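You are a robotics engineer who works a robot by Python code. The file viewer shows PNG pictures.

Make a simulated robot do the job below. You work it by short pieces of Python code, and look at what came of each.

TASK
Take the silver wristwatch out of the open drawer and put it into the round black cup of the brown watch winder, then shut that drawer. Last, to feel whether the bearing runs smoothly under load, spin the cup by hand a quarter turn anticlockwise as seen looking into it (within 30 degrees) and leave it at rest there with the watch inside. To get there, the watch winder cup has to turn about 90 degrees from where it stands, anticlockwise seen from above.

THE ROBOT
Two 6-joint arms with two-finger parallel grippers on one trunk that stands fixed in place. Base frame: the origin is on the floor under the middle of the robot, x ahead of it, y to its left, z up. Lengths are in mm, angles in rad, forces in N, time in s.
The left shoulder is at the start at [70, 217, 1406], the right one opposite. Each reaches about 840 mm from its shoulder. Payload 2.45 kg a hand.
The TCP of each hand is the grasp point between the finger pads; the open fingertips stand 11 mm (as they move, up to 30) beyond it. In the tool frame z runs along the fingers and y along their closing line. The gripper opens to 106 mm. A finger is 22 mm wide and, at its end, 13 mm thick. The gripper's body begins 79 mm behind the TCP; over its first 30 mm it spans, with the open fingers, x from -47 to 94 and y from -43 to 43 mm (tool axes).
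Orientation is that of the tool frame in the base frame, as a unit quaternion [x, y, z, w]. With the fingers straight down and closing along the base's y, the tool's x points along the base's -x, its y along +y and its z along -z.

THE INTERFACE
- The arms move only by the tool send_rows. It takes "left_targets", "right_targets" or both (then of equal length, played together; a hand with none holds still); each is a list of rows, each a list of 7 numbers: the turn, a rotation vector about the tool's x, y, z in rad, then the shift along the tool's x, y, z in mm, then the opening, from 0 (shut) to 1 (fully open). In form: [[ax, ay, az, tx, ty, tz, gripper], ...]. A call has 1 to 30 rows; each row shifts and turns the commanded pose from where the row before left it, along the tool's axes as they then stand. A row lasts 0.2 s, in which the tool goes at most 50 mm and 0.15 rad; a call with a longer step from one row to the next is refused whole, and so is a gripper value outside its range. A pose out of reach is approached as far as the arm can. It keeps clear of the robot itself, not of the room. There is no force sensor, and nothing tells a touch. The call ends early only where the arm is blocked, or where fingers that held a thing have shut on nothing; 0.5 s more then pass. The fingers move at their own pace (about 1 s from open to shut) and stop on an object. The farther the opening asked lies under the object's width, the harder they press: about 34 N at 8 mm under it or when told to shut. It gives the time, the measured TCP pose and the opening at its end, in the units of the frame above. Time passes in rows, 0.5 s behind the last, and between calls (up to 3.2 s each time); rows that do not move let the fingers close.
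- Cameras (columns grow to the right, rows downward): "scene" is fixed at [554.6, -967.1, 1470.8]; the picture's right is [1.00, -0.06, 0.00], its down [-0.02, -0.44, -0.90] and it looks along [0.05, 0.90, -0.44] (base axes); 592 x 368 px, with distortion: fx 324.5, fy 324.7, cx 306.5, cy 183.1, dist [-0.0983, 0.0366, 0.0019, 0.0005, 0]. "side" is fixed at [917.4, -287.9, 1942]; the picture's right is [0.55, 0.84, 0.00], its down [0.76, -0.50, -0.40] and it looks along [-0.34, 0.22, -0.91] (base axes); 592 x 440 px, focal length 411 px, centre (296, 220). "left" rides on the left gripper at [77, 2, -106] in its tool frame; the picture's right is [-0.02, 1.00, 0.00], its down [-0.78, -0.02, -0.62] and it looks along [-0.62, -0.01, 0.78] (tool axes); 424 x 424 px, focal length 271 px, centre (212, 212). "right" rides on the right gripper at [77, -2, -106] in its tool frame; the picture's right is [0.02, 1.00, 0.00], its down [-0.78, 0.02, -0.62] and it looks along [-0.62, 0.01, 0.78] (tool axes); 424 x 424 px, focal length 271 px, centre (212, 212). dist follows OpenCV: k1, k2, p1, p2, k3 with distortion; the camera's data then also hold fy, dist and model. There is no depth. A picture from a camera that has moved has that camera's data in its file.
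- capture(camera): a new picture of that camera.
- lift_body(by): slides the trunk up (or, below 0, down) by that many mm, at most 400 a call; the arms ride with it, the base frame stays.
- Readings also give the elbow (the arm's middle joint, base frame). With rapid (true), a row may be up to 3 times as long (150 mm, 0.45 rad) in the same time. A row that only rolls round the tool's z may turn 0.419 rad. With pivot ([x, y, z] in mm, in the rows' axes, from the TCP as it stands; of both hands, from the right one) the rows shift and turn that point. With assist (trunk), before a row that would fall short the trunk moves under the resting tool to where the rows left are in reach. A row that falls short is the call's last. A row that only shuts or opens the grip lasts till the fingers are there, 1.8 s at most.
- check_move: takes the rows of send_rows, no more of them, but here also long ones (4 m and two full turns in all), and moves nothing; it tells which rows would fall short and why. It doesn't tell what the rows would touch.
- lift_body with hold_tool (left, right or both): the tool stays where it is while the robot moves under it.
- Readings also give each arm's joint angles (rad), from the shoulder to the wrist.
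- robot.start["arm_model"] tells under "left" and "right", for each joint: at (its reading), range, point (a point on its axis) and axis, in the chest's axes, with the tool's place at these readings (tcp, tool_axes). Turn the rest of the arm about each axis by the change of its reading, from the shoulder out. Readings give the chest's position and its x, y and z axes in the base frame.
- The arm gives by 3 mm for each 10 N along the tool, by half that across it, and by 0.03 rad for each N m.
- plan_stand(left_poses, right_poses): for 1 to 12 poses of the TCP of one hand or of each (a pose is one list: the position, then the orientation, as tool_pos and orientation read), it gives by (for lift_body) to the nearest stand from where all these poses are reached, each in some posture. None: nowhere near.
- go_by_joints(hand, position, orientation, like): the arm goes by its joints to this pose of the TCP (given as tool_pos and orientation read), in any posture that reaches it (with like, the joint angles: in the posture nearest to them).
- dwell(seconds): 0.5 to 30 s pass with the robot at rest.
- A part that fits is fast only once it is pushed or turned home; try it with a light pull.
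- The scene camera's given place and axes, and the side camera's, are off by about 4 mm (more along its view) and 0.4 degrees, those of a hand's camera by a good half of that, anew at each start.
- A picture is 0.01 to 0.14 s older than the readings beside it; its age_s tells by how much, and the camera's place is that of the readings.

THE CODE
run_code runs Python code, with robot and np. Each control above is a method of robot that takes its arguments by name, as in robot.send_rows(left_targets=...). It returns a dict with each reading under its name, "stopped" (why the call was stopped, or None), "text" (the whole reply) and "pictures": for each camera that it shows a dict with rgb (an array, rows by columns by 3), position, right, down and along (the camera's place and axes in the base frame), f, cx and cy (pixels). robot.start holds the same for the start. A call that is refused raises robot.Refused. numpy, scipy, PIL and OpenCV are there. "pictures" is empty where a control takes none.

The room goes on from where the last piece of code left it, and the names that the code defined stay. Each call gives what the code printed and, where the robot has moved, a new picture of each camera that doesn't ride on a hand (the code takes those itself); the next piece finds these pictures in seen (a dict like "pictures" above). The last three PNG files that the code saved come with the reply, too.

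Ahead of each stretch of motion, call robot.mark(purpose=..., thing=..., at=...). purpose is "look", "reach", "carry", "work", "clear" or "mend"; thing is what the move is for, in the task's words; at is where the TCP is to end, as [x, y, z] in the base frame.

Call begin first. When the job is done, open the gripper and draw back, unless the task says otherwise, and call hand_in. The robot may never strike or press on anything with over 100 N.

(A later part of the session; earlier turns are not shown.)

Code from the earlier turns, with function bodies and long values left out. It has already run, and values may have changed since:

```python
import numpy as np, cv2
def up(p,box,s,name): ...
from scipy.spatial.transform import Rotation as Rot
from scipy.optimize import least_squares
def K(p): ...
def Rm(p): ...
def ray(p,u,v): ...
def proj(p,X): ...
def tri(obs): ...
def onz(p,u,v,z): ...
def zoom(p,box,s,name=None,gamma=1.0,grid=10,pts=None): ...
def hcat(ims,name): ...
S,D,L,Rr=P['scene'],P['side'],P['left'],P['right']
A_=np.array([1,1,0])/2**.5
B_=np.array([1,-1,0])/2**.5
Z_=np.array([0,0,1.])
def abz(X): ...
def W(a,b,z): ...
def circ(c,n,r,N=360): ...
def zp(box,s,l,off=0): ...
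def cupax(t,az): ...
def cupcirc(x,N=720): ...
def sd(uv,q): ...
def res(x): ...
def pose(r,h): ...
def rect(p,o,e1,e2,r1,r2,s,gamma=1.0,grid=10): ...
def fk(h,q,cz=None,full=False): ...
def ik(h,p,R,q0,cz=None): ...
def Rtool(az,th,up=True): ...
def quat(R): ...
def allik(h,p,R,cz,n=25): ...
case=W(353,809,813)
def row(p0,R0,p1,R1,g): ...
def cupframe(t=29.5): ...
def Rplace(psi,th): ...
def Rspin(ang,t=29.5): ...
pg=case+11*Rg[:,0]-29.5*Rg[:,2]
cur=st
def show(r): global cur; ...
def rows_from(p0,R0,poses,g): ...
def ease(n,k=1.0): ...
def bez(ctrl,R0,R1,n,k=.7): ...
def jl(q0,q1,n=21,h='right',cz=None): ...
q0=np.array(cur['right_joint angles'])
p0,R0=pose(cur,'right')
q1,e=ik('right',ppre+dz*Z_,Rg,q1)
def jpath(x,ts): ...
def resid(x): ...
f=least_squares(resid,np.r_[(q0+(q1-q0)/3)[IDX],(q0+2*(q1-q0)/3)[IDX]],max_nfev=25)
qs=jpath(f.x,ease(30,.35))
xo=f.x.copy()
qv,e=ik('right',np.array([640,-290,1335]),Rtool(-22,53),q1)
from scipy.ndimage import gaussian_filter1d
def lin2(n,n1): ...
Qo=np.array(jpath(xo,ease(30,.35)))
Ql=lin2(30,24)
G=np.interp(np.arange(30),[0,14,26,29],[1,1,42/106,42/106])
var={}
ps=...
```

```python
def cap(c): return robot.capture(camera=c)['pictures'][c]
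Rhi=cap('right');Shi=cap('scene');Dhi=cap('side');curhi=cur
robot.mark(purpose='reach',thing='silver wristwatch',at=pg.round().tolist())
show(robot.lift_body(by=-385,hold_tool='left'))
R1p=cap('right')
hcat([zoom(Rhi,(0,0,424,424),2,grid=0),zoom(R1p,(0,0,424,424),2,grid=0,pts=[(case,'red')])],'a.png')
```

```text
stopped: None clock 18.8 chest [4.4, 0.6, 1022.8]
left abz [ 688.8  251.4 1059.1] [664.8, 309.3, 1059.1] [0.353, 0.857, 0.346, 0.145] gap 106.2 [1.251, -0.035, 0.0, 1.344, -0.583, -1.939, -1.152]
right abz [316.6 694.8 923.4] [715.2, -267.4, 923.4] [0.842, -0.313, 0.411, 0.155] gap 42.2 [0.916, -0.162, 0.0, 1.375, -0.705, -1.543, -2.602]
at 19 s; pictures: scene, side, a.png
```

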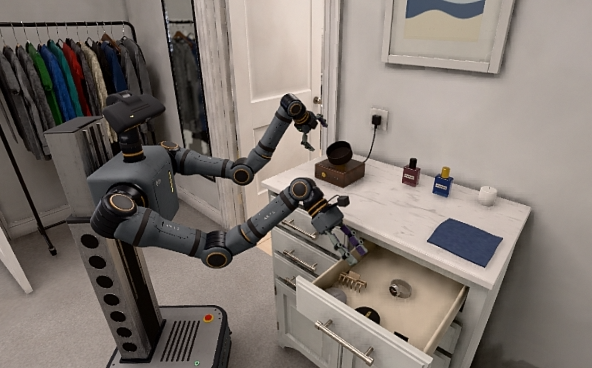

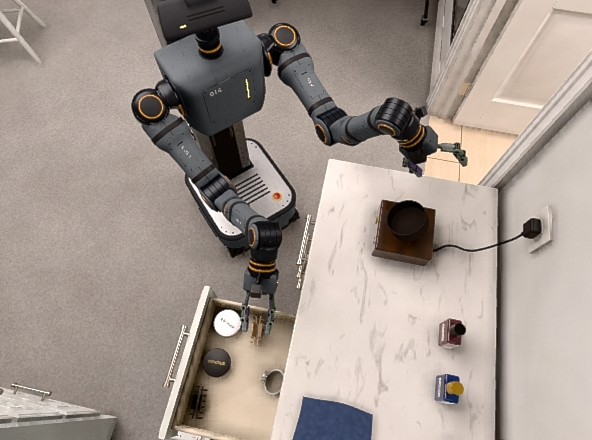

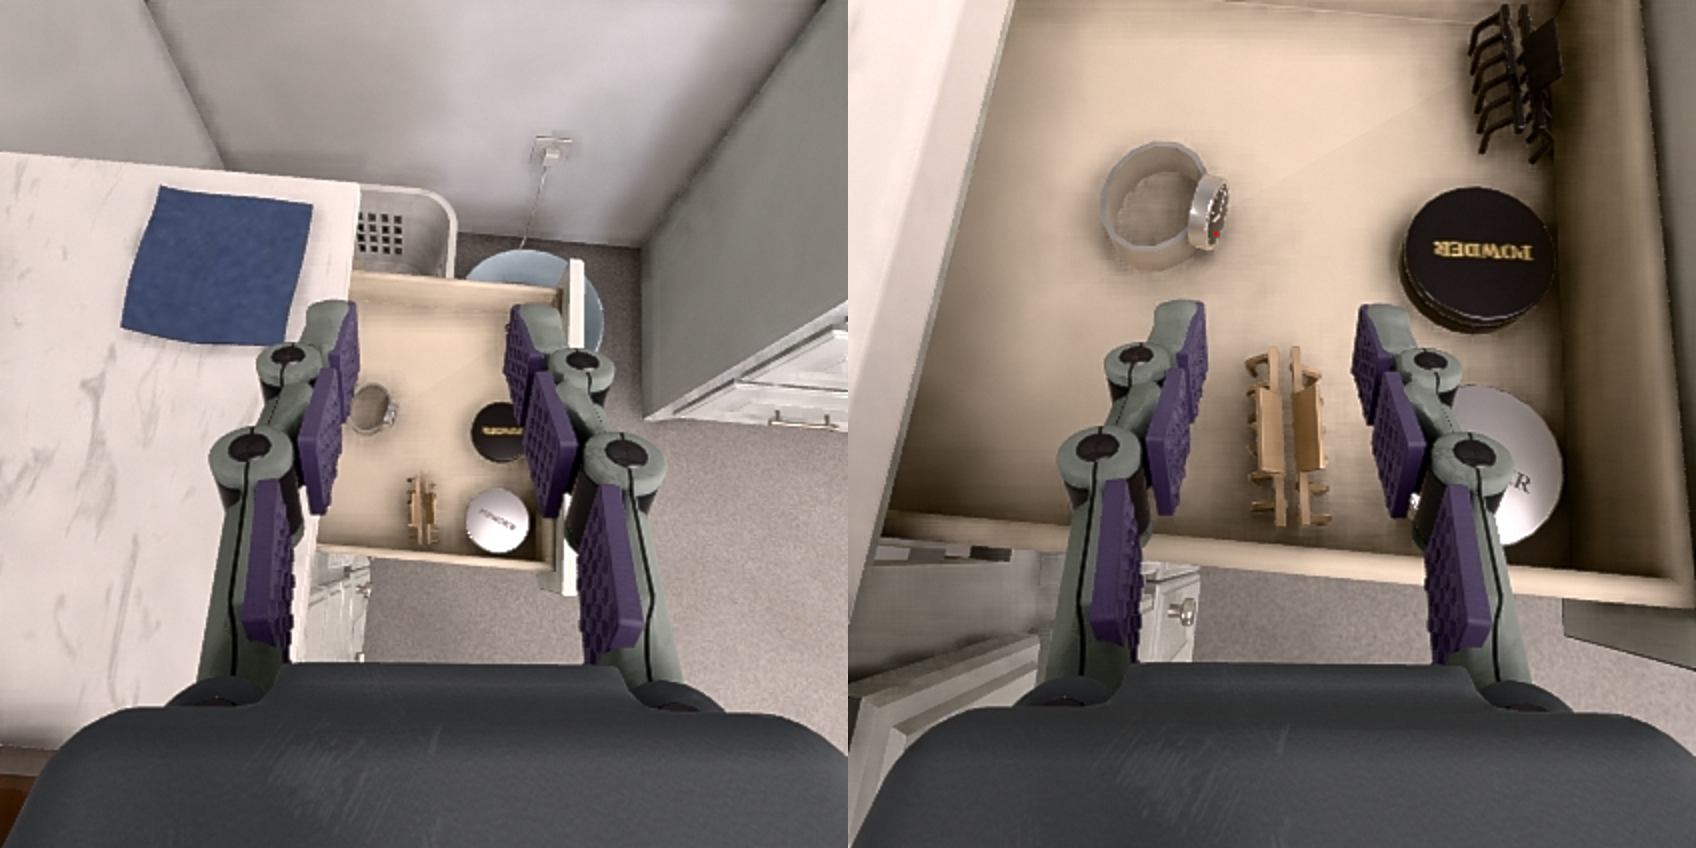

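```python
cur1=cur
hcat([zoom(R1p,(115,60,205,145),11),zoom(Rhi,(168,185,208,225),16)],'a.png')
hcat([rect(p,W(0,0,820),B_,-A_,(770,870),(-430,-330),5.5) for p in (R1p,Rhi,D)],'b.png')
p1,R1=pose(cur,'right')
hcat([rect(R1p,p1+11*R1[:,0],R1[:,1],-R1[:,2],(-60,60),(-40,60),7,.7),rect(R1p,p1+21*R1[:,1],R1[:,0],-R1[:,2],(-30,30),(-40,60),7,.7),rect(R1p,p1-21*R1[:,1],R1[:,0],-R1[:,2],(-30,30),(-40,60),7,.7)],'c.png')
```

```text
at 19 s; pictures: a.png, b.png, c.png
```

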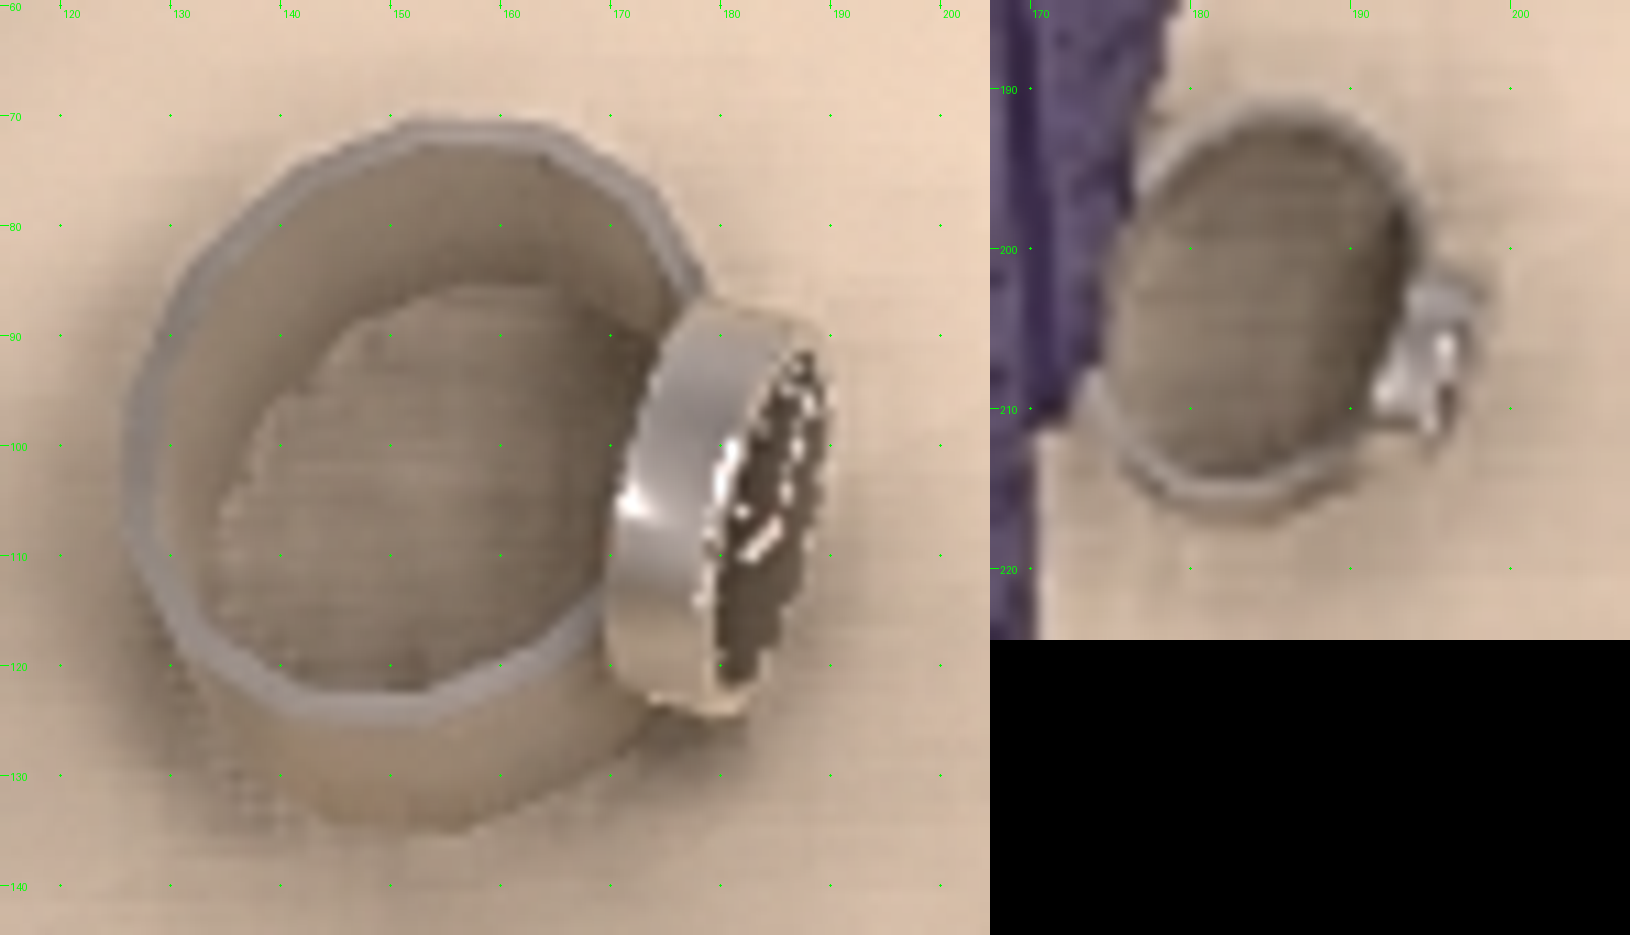

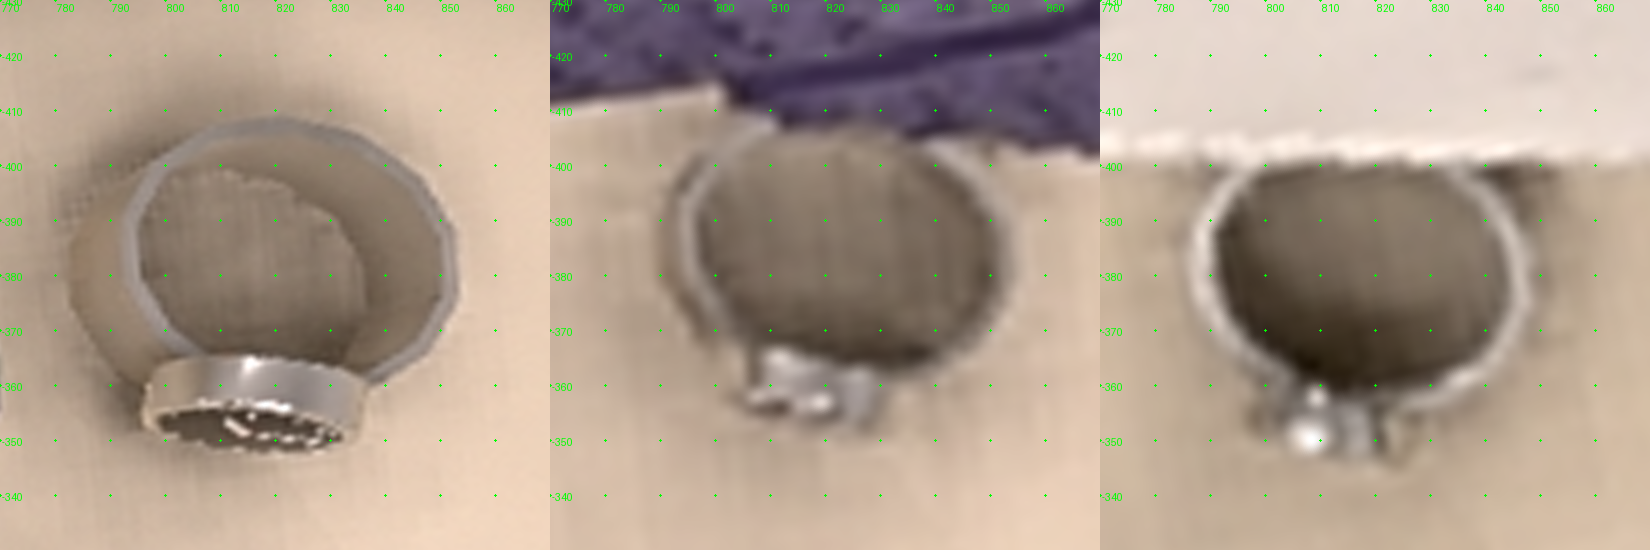

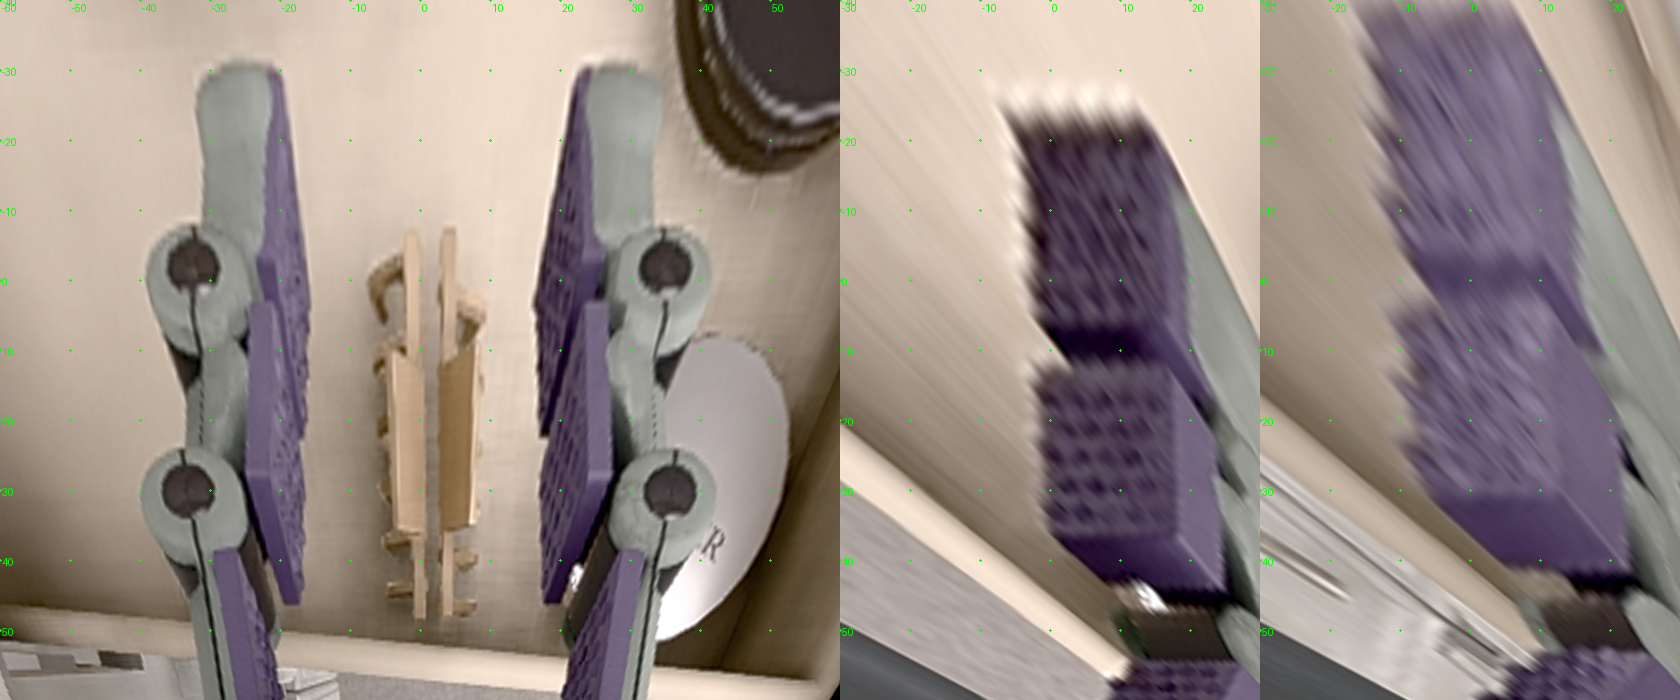

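```python
# watch frame: origin case centre, e1 along the dial (toward +b), e2 from dial to the loop's back, e3 up
def wframe(yaw,tilt):
    R=np.array([B_,A_,Z_]).T
    return R@Rot.from_euler('ZX',[yaw,tilt]).as_matrix()
def wcurves(o,R,d,N=720):
    ra,rb,h,rc,tc,off=d;t=np.linspace(0,2*np.pi,N,endpoint=False);c,s=np.cos(t),np.sin(t);one=np.ones(N)
    C={'top':np.c_[ra*c,off+rb*s,one*h/2],'boto':np.c_[(ra+1.25)*c,off+(rb+1.25)*s,-one*h/2],'boti':np.c_[(ra-1.25)*c,off+(rb-1.25)*s,-one*h/2],
       'face':np.c_[rc*c,-one*tc/2,rc*s],'back':np.c_[rc*c,one*tc/2,rc*s]}
    return {k:o+v@R.T for k,v in C.items()}
b1=(115,60);b2=(168,185)
wobs=[(0,R1p,'top',zp(b1,11,[(138,470),(145,380),(185,288),(250,222),(330,170),(420,133),(500,131),(590,160),(660,220),(690,280),(150,565),(195,645),(270,693),(360,707),(470,688),(550,645)])),
(0,R1p,'boti',zp(b1,11,[(215,560),(235,490),(280,400),(350,325),(440,288),(520,285)])),
(0,R1p,'boto',zp(b1,11,[(330,820),(400,832),(470,830),(550,795),(620,755)])),
(0,R1p,'back',zp(b1,11,[(690,305),(655,365),(628,450),(610,540),(603,620),(618,680)])),
(0,R1p,'face',zp(b1,11,[(790,335),(755,385),(722,470),(702,560),(700,640),(735,715),(770,675),(800,590),(822,490),(833,400),(825,345)])),
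(1,Rhi,'top',zp(b2,16,[(1150,180),(1210,127),(1290,106),(1360,130),(1405,180),(1420,240),(1098,390),(1130,455),(1210,490),(1280,480),(1340,450)],990)),
(2,Rr,'top',zp((195,190),14,[(1290,335),(1330,385),(1400,403),(1470,385),(1520,335),(1535,280),(1490,245),(1430,232)],1120)),
(2,Rr,'face',zp((195,190),14,[(1283,255),(1310,205),(1370,176),(1385,205),(1345,255)],1120)),
(3,S,'face',zp((380,268),14,[(128,280),(160,255),(215,290),(243,350),(215,395),(155,360)])),
(3,S,'top',zp((380,268),14,[(158,200),(200,160),(270,155),(350,185),(420,245),(438,310),(390,358),(320,345)])),
]
def wres(x):
    C=wcurves(W(*x[:3]),wframe(x[3],x[4]),x[5:11]);r=[]
    for j,p,k,l in wobs:
        uv=proj(p,C[k])+x[11+2*j:13+2*j]
        r+=[sd(uv,np.array(q))/.4 for q in l]
    r+=list(x[11:19]/np.array([.8,.8,1,1,1,1,2.5,2.5]))
    return r
f=least_squares(wres,[359,817,815,-.12,-.15,29,23,18,19,10,25]+[0]*8,x_scale=[1,1,1,.01,.01]+[1]*14)
wx=f.x.copy();print(wx.round(2),np.degrees(wx[3:5]),np.std(f.fun))
C=wcurves(W(*wx[:3]),wframe(wx[3],wx[4]),wx[5:11],80)
print({k:(abz(v).min(0).round(1),abz(v).max(0).round(1)) for k,v in C.items()})
zoom(R1p,(115,60,205,145),9,'a.png',pts=[(C[k],c) for k,c in zip(C,['red','blue','cyan','yellow','magenta'])])
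```

```text
[ 3.5613e+02  8.1479e+02  8.1896e+02 -1.7000e-01 -8.0000e-02  2.9170e+01
  2.4150e+01  1.6710e+01  1.6090e+01  8.5900e+00  2.5610e+01 -1.6000e-01
  1.3000e-01 -9.2000e-01 -1.4200e+00  1.4300e+00 -1.9400e+00  1.2100e+00
  2.8000e-01] [-9.98205086 -4.6429683 ] 1.3229063711960825
{'top': (array([357.7, 790.3, 823.3]), array([406.2, 848.4, 827.2])), 'boto': (array([355.1, 788.8, 806.5]), array([406.1, 849.4, 810.6])), 'boti': (array([357.6, 791.3, 806.7]), array([403.6, 846.9, 810.4])), 'face': (array([348.8, 798.2, 803.3]), array([355. , 829.9, 835.3])), 'back': (array([357.3, 799.7, 802.6]), array([363.4, 831.4, 834.6]))}
at 19 s; pictures: a.png
```

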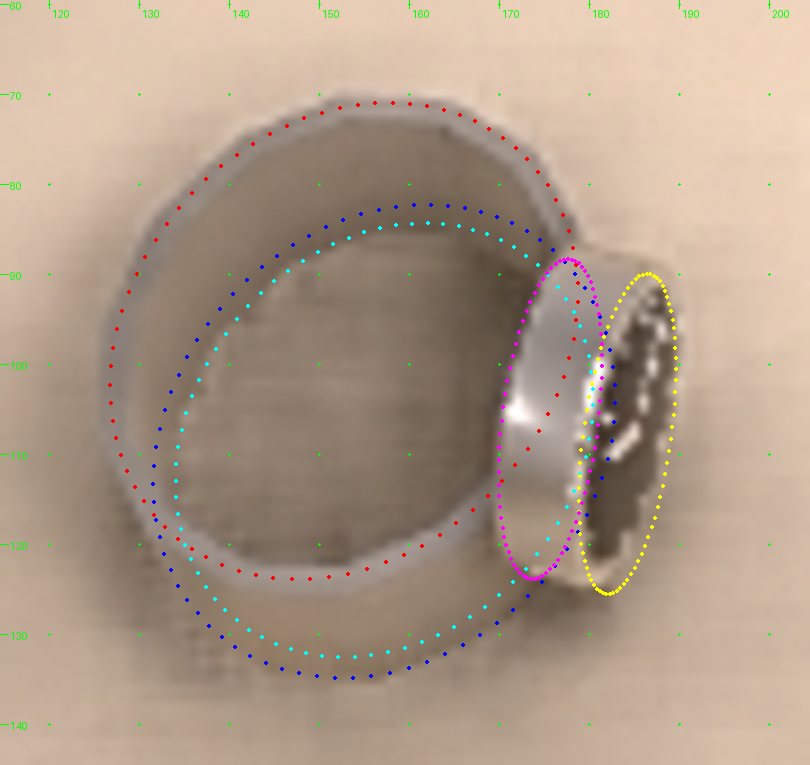

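```python
cz=cur['chest position'][2]
pf,Rf=fk('right',cur['right_joint angles'],cz);p1,R1=pose(cur,'right');off=p1-pf;print(off)
gc=W(357.5,815,817)
for az,th in [(-41,52),(-40,52),(-39,52),(-38,52),(-38,50),(-40,54)]:
    R=Rtool(az,th);p=gc+11*R[:,0]-29.5*R[:,2]
    print(az,th,np.linalg.norm(p-off-217*R[:,2]-[70.5,-217.8,cz]).round(1),ik('right',p-off,R,cur['right_joint angles'],cz))
Rg=Rtool(-39,52);pg=gc+11*Rg[:,0]-29.5*Rg[:,2]
ug=np.array([np.cos(np.radians(-39)),np.sin(np.radians(-39)),0])
pa=pg+36*Z_-14*ug
rows=rows_from(p1,R1,bez([p1,pa+28*Z_-25*ug,pa],R1,Rg,7),38/106)
ck=robot.check_move(right_targets=rows+rows_from(pa,Rg,bez([pa,pg],Rg,Rg,4),38/106))['text'];print(ck)
assert 'every row' in ck
robot.mark(purpose='reach',thing='silver wristwatch',at=pg.round().tolist())
show(robot.send_rows(right_targets=rows));print(pa)
R2p=cap('right');cur2=cur
zoom(R2p,(100,60,300,260),5,'a.png',pts=[(C[k],c) for k,c in zip(C,['red','blue','cyan','yellow','magenta'])])
zoom(R2p,(130,90,250,220),9,'b.png')
```

```text
[ 3.12971864  0.19309803 -2.94120635]
-41 52 615.7 (array([ 1.24497441, -0.02895639,  0.        ,  0.49221818, -0.65676825,
       -1.08020736, -2.28599706]), np.float64(3.570234525753552e-13))
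-40 52 613.5 (array([ 1.2220582 , -0.02502186,  0.        ,  0.53582895, -0.63675162,
       -1.0842474 , -2.31912756]), np.float64(4.622181427586232e-13))
-39 52 611.4 (array([ 1.20214111, -0.02093569,  0.        ,  0.57367523, -0.61709775,
       -1.08665855, -2.35018682]), np.float64(3.501984865665395e-11))
-38 52 609.3 (array([ 1.18441499, -0.01670296,  0.        ,  0.60730864, -0.59757544,
       -1.08797053, -2.37977184]), np.float64(3.469671230636482e-12))
-38 50 613.3 (array([ 1.23093053, -0.01044948,  0.        ,  0.53914458, -0.57062226,
       -1.0925016 , -2.38345912]), np.float64(7.375286490776086e-13))
-40 54 609.9 (array([ 1.17847222, -0.03148542,  0.        ,  0.59763293, -0.6664579 ,
       -1.07797121, -2.31367708]), np.float64(1.8542509408713668e-11))
every row is in reach
stopped: None clock 20.6 chest [4.7, 0.4, 1022.8]
left abz [ 688.7  251.7 1058.8] [664.9, 309.0, 1058.8] [0.353, 0.857, 0.346, 0.145] gap 106.2 [1.25, -0.035, 0.0, 1.347, -0.583, -1.939, -1.152]
right abz [356.  784.8 879.3] [806.7, -303.2, 879.3] [0.845, -0.303, 0.415, 0.147] gap 38.4 [1.173, -0.038, 0.0, 0.74, -0.606, -1.204, -2.414]
[ 805.39992305 -304.32341699  879.83013181]
at 21 s; pictures: scene, side, a.png, b.png
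```

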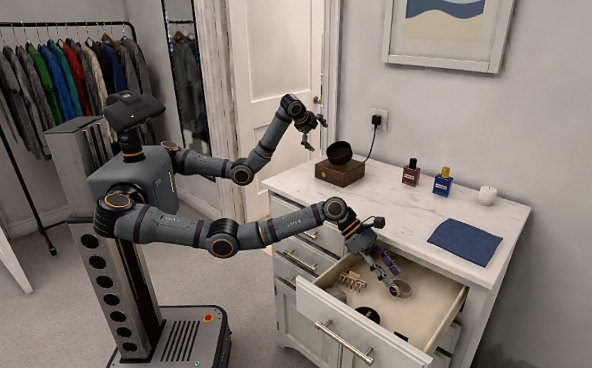

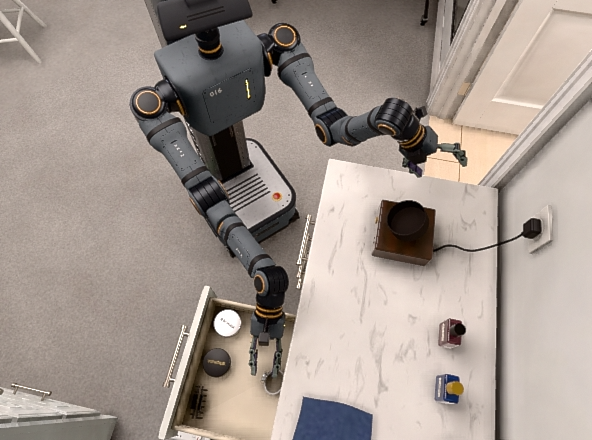

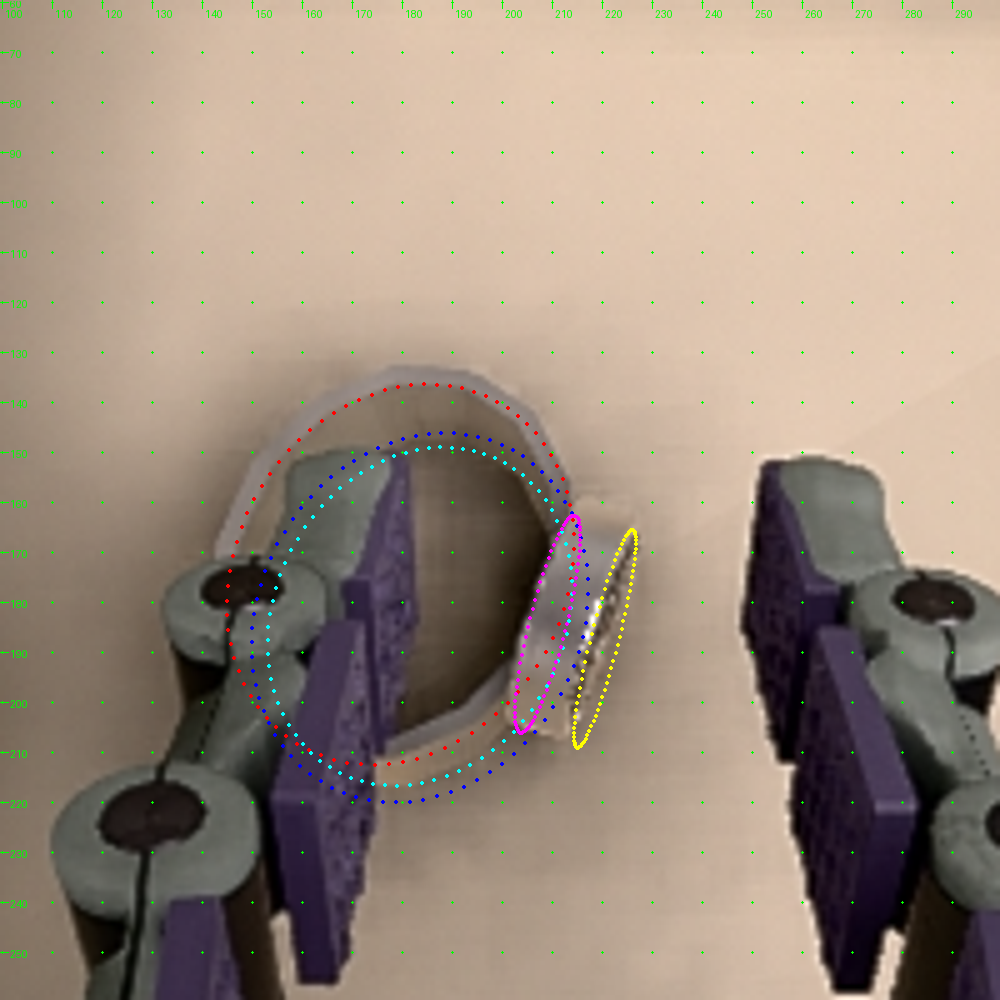

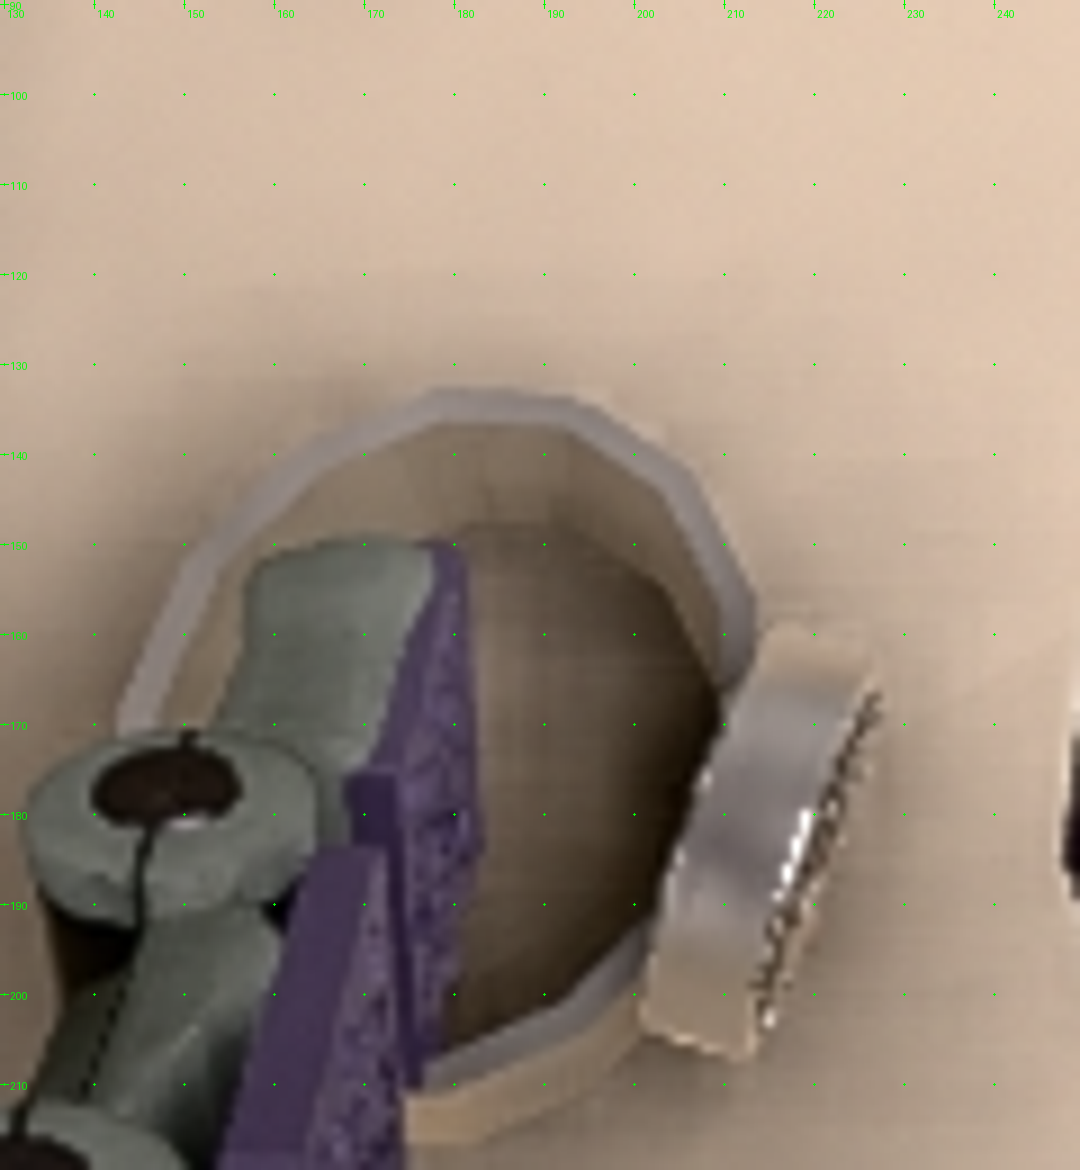

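```python
b3=(130,90)
wobs2=wobs+[(4,R2p,'top',zp(b3,9,[(135,720),(200,570),(295,465),(370,432),(440,405),(570,412),(680,480),(730,600),(430,1062),(560,1010),(625,950)])),
(4,R2p,'boti',zp(b3,9,[(490,522),(570,528),(660,585)])),
(4,R2p,'boto',zp(b3,9,[(450,1143),(560,1102),(620,1050)])),
(4,R2p,'back',zp(b3,9,[(765,630),(725,710),(685,820),(652,930),(641,1010)])),
(4,R2p,'face',zp(b3,9,[(880,660),(752,1060),(825,770),(790,860),(760,970),(852,810),(815,920)]))]
def wres(x):
    C=wcurves(W(*x[:3]),wframe(x[3],x[4]),x[5:11]);r=[]
    for j,p,k,l in wobs2:
        uv=proj(p,C[k])+x[11+2*j:13+2*j]
        r+=[sd(uv,np.array(q))/.5 for q in l]
    r+=list(x[11:21]/np.array([.6,.6,1,1,1,1,2.5,2.5,.6,.6]))
    return r
f=least_squares(wres,list(wx)+[0,0],x_scale=[1,1,1,.01,.01]+[1]*16,loss='soft_l1')
wx=f.x.copy();print(wx.round(2),np.degrees(wx[3:5]),np.std(f.fun))
C=wcurves(W(*wx[:3]),wframe(wx[3],wx[4]),wx[5:11],80)
print({k:(abz(v).min(0).round(1),abz(v).max(0).round(1)) for k,v in C.items()})
# direct triangulation of the band's corners between the two near views
for a,b in [((418,133),(437,405)),((548,136),(572,412)),((648,195),(682,480)),((298,187),(295,465))]:
    X,e=tri([(R1p,*zp(b1,11,[a])[0]),(R2p,*zp(b3,9,[b])[0])]);print(abz(X).round(1),e)
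zoom(R2p,(130,90,250,220),7,'a.png',pts=[(C[k],c) for k,c in zip(C,['red','blue','cyan','yellow','magenta'])])
```

```text
[ 3.5695e+02  8.1821e+02  8.1238e+02 -1.9000e-01 -5.0000e-02  2.9660e+01
  2.3960e+01  1.8140e+01  1.7860e+01  8.7100e+00  2.7210e+01 -5.0000e-02
  4.0000e-01 -3.6000e-01 -2.7000e-01  2.0100e+00 -2.1000e+00  7.0000e-02
 -1.2400e+00 -1.0000e-02 -2.5000e-01] [-10.96429686  -3.03386091] 1.2841248308970452
{'top': (array([359.9, 794. , 818.7]), array([408.2, 852.9, 821.3])), 'boto': (array([357.7, 792.6, 800.5]), array([408.6, 854. , 803.2])), 'boti': (array([360.2, 795.1, 800.7]), array([406.1, 851.5, 803.1])), 'face': (array([349.2, 799.9, 794.8]), array([356.2, 834.9, 830.4])), 'back': (array([357.7, 801.5, 794.3]), array([364.7, 836.6, 830. ]))}
[388.5 853.5 817.2] [array([-0.2,  0.1]), array([ 0.2, -0.1])]
[376.9 854.3 817.1] [array([-0.3,  0.1]), array([ 0.4, -0.1])]
[367.1 849.  817.1] [array([-0.2,  0.1]), array([ 0.2, -0.1])]
[399.1 846.8 816.9] [array([-0.8,  0.1]), array([ 1. , -0.2])]
at 21 s; pictures: a.png
```

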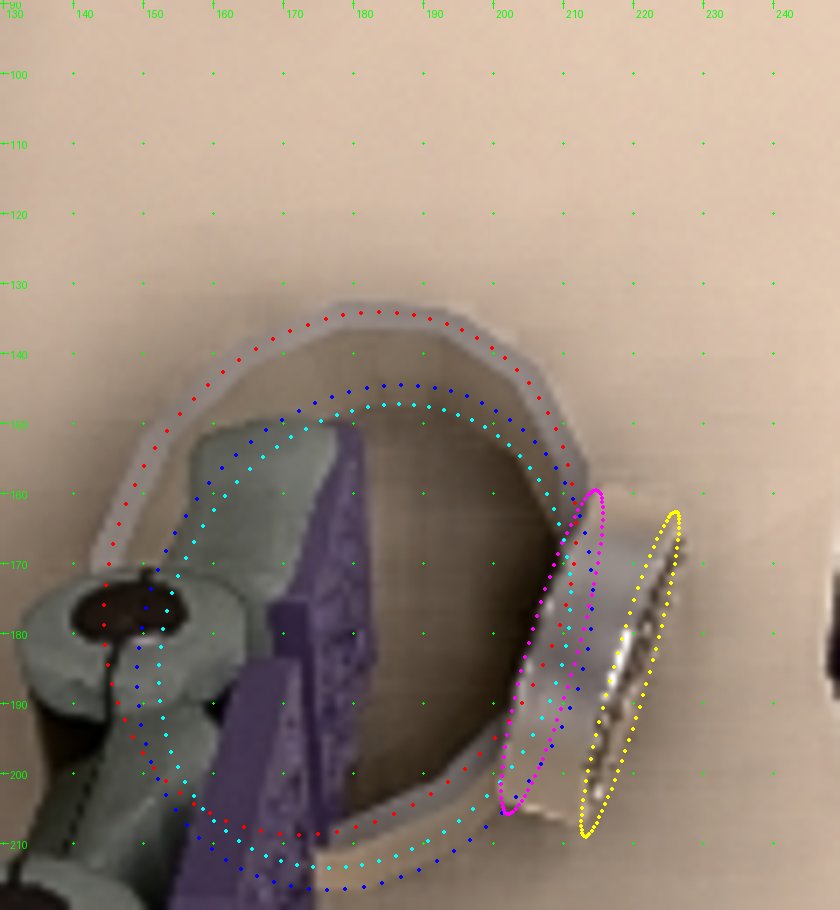

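```python
gc=W(360.2,821,808.5)
pg=gc+11*Rg[:,0]-29.5*Rg[:,2]
p1,R1=pose(cur,'right')
print(pg,np.linalg.norm(pg-off-217*Rg[:,2]-[70.5,-217.8,cz]))
rows=rows_from(p1,R1,bez([p1,pg+15*Z_-2*ug,pg],R1,Rg,5,.8),38/106)
ck=robot.check_move(right_targets=rows)['text'];print(ck)
assert 'every row' in ck
robot.mark(purpose='reach',thing='silver wristwatch',at=pg.round().tolist())
show(robot.send_rows(right_targets=rows))
R3p=cap('right');cur3=cur
hcat([zoom(R3p,(110,90,300,260),5,pts=[(C[k],c) for k,c in zip(C,['red','blue','cyan','yellow','magenta'])]),zoom(cap('scene'),(355,240,425,310),10)],'a.png')
```

```text
[ 822.4317955  -315.46735484  835.33013181] 618.0904888944586
every row is in reach
stopped: None clock 22.5 chest [0.7, 2.0, 1021.9]
left abz [ 689.4  248.3 1058.5] [663.0, 311.9, 1058.5] [0.352, 0.858, 0.345, 0.146] gap 106.2 [1.25, -0.033, 0.0, 1.339, -0.581, -1.934, -1.148]
right abz [362.6 803.4 854. ] [824.5, -311.7, 854.0] [0.842, -0.297, 0.428, 0.14] gap 41.1 [1.267, -0.016, 0.0, 0.461, -0.632, -1.011, -2.311]
at 22 s; pictures: scene, side, a.png
```

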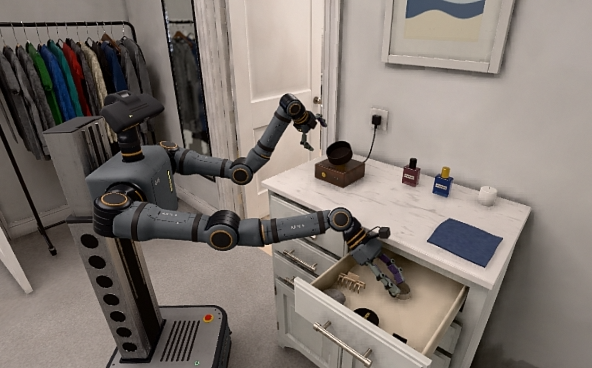

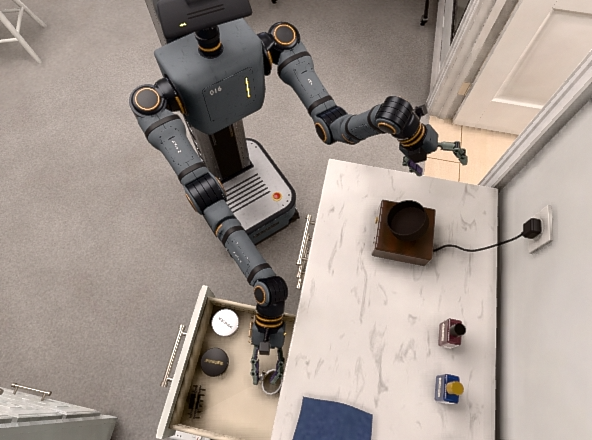

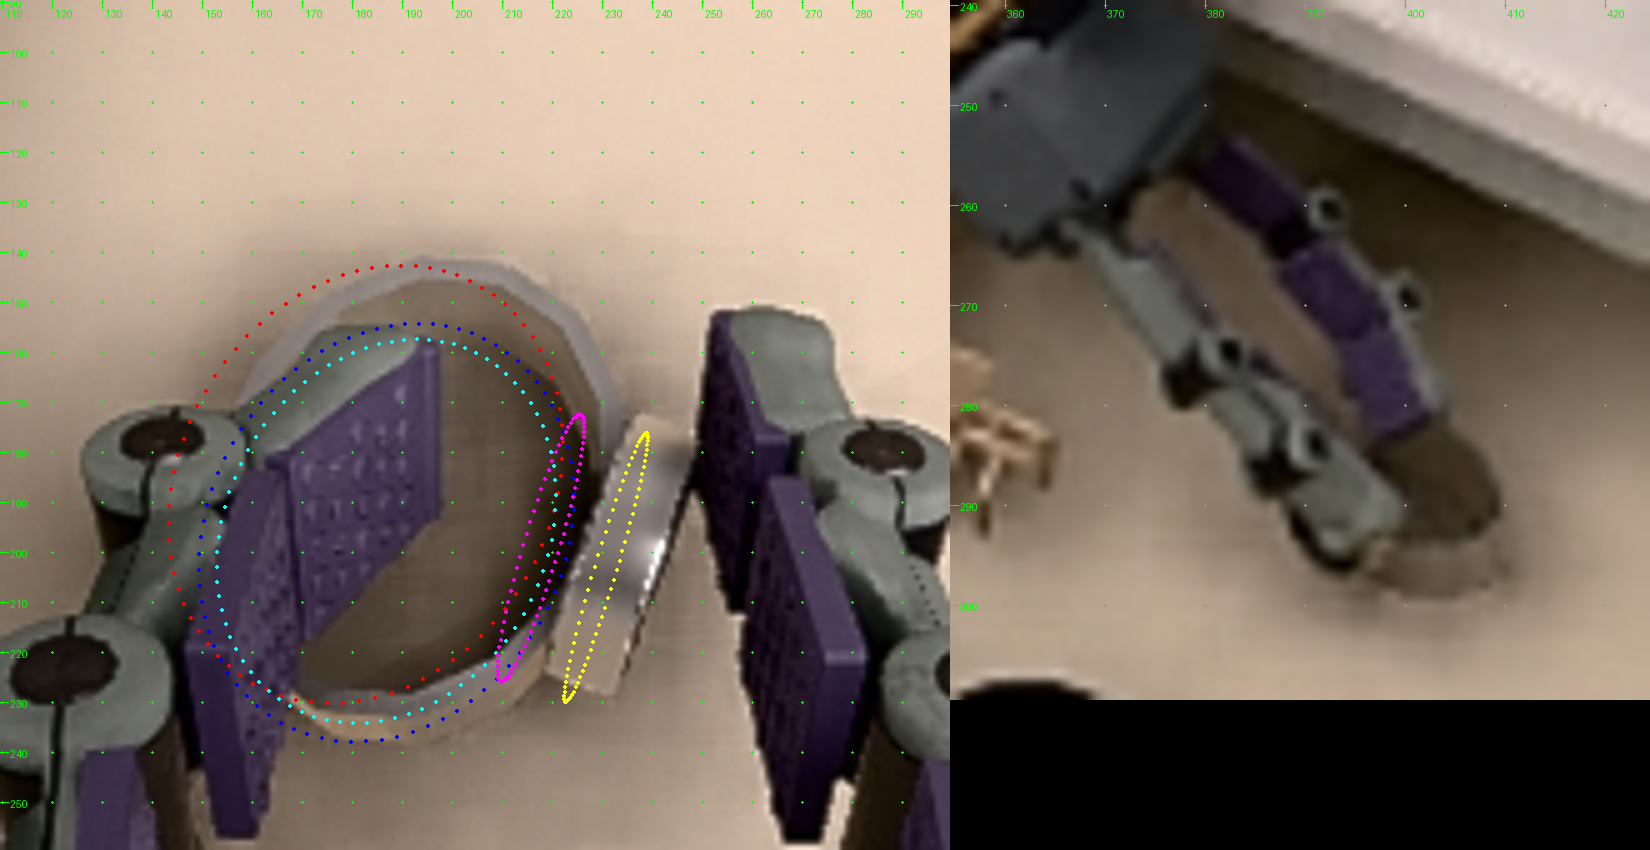

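```python
def ext(g): return 11+np.sqrt(51**2-(g/2-13)**2)-32
def handpts(g):
    e=ext(g);o=[]
    for s in(-1,1):
        for x in(-11,11):
            o+=[(x,s*g/2,e),(x,s*(g/2+13),e-1)]
            for zc in(e-30,e-62):
                o+=[(x,s*(g/2+12+7.5*np.cos(t)),zc+7.5*np.sin(t)) for t in np.linspace(-1.57,1.57,5)]
        o+=[(x,s*43,z) for x in(-27,0,27) for z in np.arange(-79,-130,-8)]
        o+=[(x,s*18,z) for x,z in[(94,-98),(102,-114),(70,-110),(-47,-85),(-47,-120)]]
    return np.array(o,float)
def clear(p,R,g):
    X=abz(p+handpts(g)@R.T);a,z=X[:,0],X[:,2]
    d1=np.hypot(np.maximum(0,411.5-a),np.maximum(0,np.maximum(920-z,z-941)))
    d2=np.hypot(np.maximum(0,429-a),np.maximum(0,np.maximum(875-z,z-941)))
    return round(min(d1.min(),d2.min()),1)
wc=W(357.2-5,819,811)+25.6*wframe(-.19,0)[:,1]
az,th=-20,48
Rn=Rtool(az,th);un=np.array([np.cos(np.radians(az)),np.sin(np.radians(az)),0])
pn=wc+5*Z_+11*Rn[:,0]-27*Rn[:,2]
print(abz(wc),pn,np.linalg.norm(pn-off-217*Rn[:,2]-[70.5,-217.8,cz]),ik('right',pn-off,Rn,cur['right_joint angles'],cz),clear(pn,Rn,86))
pb=pn+21*Z_-14*un
pu=pg+28*Z_-4*ug
ps=bez([pg,pu],Rg,Rg,2,0)+bez([pu,pu+5*Z_-8*ug,pb],Rg,Rn,7,.5)
G=np.array([38,38,44,54,66,78,86,86,86])
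print([clear(p,R,g) for (p,R),g in zip(ps,G)],ik('right',pb-off,Rn,cur['right_joint angles'],cz))
rows=rows_from(pg,Rg,ps,G/106)
ck=robot.check_move(right_targets=rows)['text'];print(ck)
robot.mark(purpose='mend',thing='silver wristwatch',at=pb.round().tolist())
show(robot.send_rows(right_targets=rows[:2]));print(pu)
R4p=cap('right');cur4=cur
hcat([zoom(R4p,(110,90,300,260),5,pts=[(C[k],c) for k,c in zip(C,['red','blue','cyan','yellow','magenta'])]),zoom(cap('scene'),(355,240,425,310),10)],'a.png')
```

```text
[377.33930842 823.83478771 811.        ] [ 837.42004865 -311.37479529  842.24111945] 614.3254644523116 (array([ 1.24620555,  0.06497363,  0.        ,  0.51997751, -0.24110141,
       -0.96685514, -2.79210931]), np.float64(2.658391034789864e-13)) 10.4
[np.float64(15.3), np.float64(15.4), np.float64(17.0), np.float64(19.0), np.float64(18.1), np.float64(12.2), np.float64(8.1), np.float64(7.1), np.float64(6.3)] (array([ 1.16982978,  0.06043448,  0.        ,  0.73139124, -0.22500718,
       -1.09989282, -2.82109675]), np.float64(1.5032887267381397e-12))
every row is in reach
stopped: stopped in row 2 (right hand): the held thing left the tool; the commanded pose is now the measured one clock 23.6 chest [4.1, 0.6, 1023.1]
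left abz [ 689.4  252.6 1058. ] [666.1, 308.8, 1058.0] [0.353, 0.858, 0.345, 0.145] gap 106.2 [1.25, -0.033, 0.0, 1.347, -0.583, -1.941, -1.152]
right abz [359.4 800.9 864. ] [820.4, -312.2, 864.0] [0.849, -0.297, 0.412, 0.147] gap 37.7 [1.248, -0.017, 0.0, 0.553, -0.602, -1.103, -2.375]
[ 819.32321166 -312.95007328  863.33013181]
at 24 s; pictures: scene, side, a.png
```

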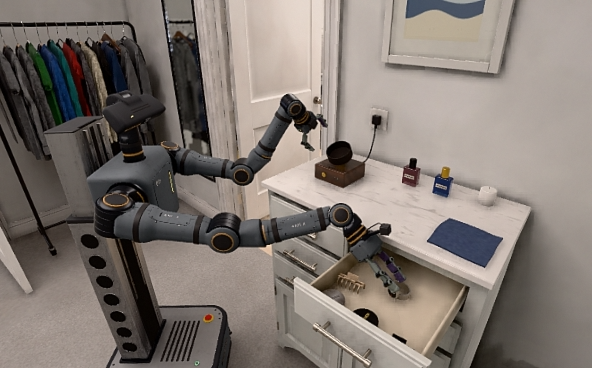

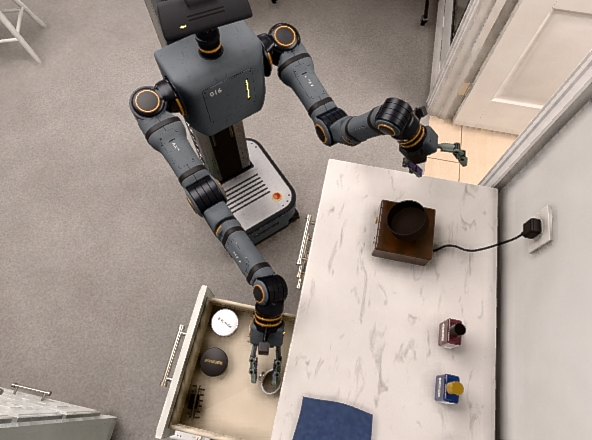

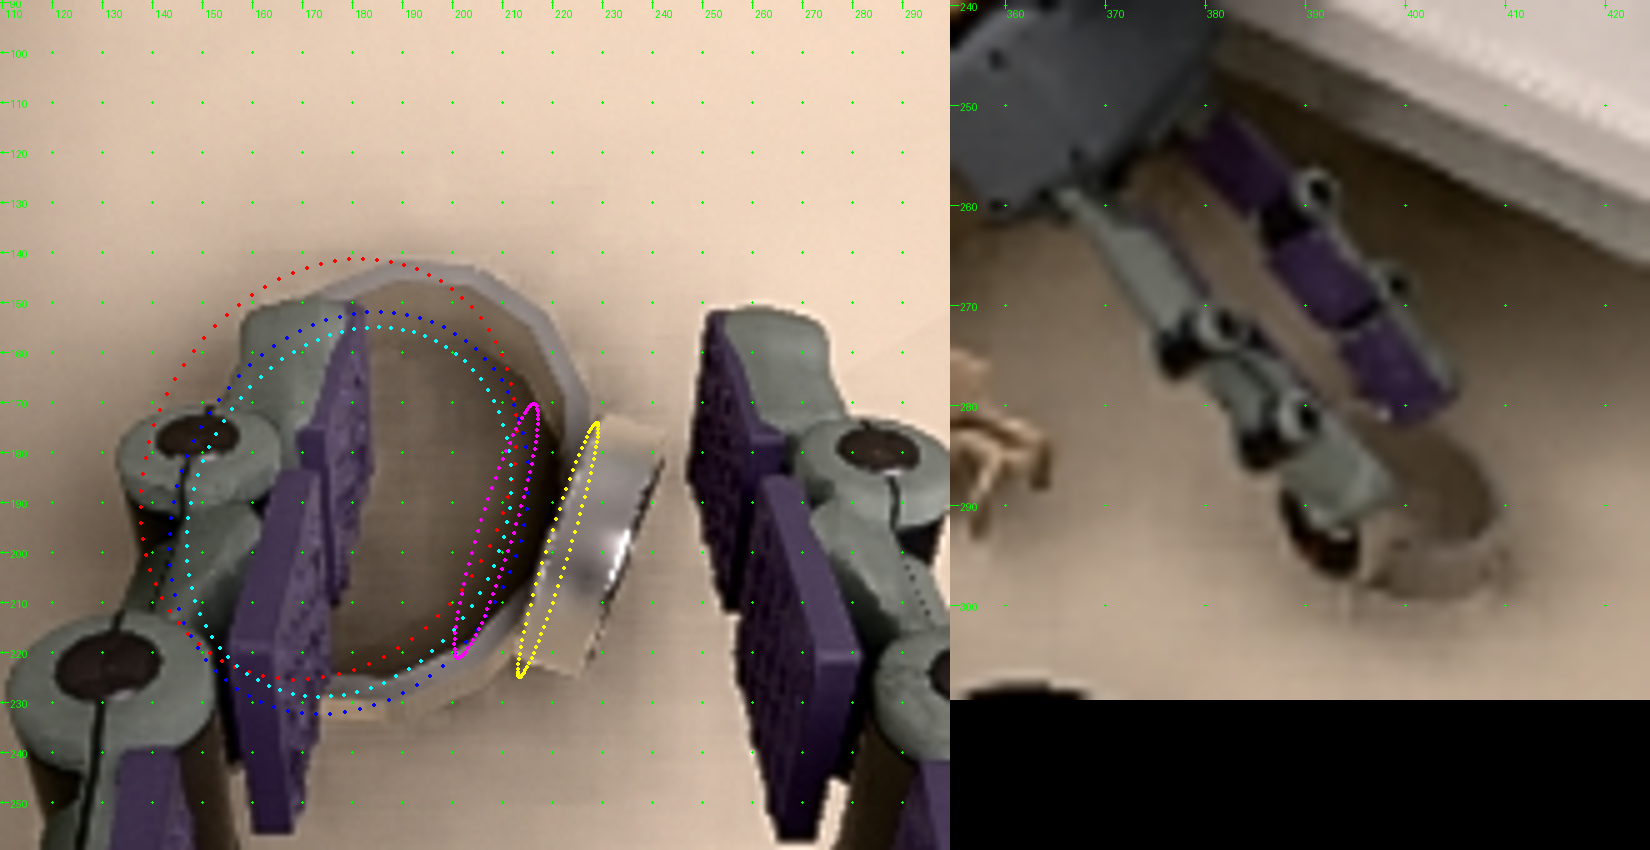

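```python
b4=(110,90)
o4=[('top',zp(b4,5,[(330,292),(395,268),(470,272),(540,320),(575,400),(440,676),(360,688)])),
('back',zp(b4,5,[(607,414),(570,500),(540,580),(514,660)])),('face',zp(b4,5,[(671,432),(645,510),(612,595),(578,677)]))]
def r4(x):
    C=wcurves(W(x[0],x[1],811.5),wframe(x[2],0),wx[5:11]);r=[]
    for k,l in o4:
        uv=proj(R4p,C[k]);r+=[sd(uv,np.array(q)) for q in l]
    return r
f=least_squares(r4,[349,819,-.19],x_scale=[1,1,.01]);print(f.x,np.degrees(f.x[2]),np.std(f.fun))
wcase=W(f.x[0],f.x[1],811.5);Rw=wframe(f.x[2],0)
C=wcurves(wcase,Rw,wx[5:11],80)
p1,R1=pose(cur,'right')
wc=wcase+25.6*Rw[:,1]-1.0*R1[:,1]
az,th=-20,47
Rn=Rtool(az,th);un=np.array([np.cos(np.radians(az)),np.sin(np.radians(az)),0])
pn=wc+4*Z_+11*Rn[:,0]-27*Rn[:,2]
print(abz(wc),pn,np.linalg.norm(pn-off-217*Rn[:,2]-[70.5,-217.8,cz]),clear(pn,Rn,84))
pb=pn+14*Z_-8*un
ps=bez([p1,(p1+pb)/2+3*Z_,pb],R1,Rn,6,.5)
G=np.array([48,60,72,82,84,84])
print([(clear(p,R,g),round((p+ext(g)*R[:,2]-11*R[:,0])[2],1)) for (p,R),g in zip(ps,G)])
rows=rows_from(p1,R1,ps,G/106)
ck=robot.check_move(right_targets=rows)['text'];print(ck)
assert 'every row' in ck
robot.mark(purpose='reach',thing='silver wristwatch',at=pn.round().tolist())
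show(robot.send_rows(right_targets=rows));print(pb)
R5p=cap('right');cur5=cur
hcat([zoom(R5p,(70,100,370,300),4,pts=[(C[k],c) for k,c in zip(C,['red','blue','cyan','yellow','magenta'])],grid=20),zoom(cap('scene'),(355,235,425,310),7)],'a.png')
```

```text
[ 3.48618095e+02  8.17286110e+02 -2.29345706e-01] -13.140540977335407 0.6989224979709048
[374.54171337 822.99625512 811.49512377] [ 835.28108807 -312.91735863  841.95397021] 614.6195986979159 13.4
[(np.float64(15.1), np.float64(837.1)), (np.float64(16.6), np.float64(837.1)), (np.float64(12.2), np.float64(837.2)), (np.float64(7.8), np.float64(837.0)), (np.float64(7.6), np.float64(835.3)), (np.float64(8.4), np.float64(833.6))]
every row is in reach
stopped: None clock 25.3 chest [4.1, 0.6, 1023.2]
left abz [ 689.2  252.8 1057.9] [666.1, 308.6, 1057.9] [0.353, 0.858, 0.345, 0.145] gap 106.2 [1.248, -0.035, 0.0, 1.347, -0.583, -1.939, -1.152]
right abz [363.5 803.3 855.3] [825.0, -311.0, 855.3] [0.903, -0.159, 0.394, 0.068] gap 83.6 [1.185, 0.072, 0.0, 0.688, -0.208, -1.08, -2.826]
[ 827.76354711 -310.18119748  855.95397021]
at 25 s; pictures: scene, side, a.png
```

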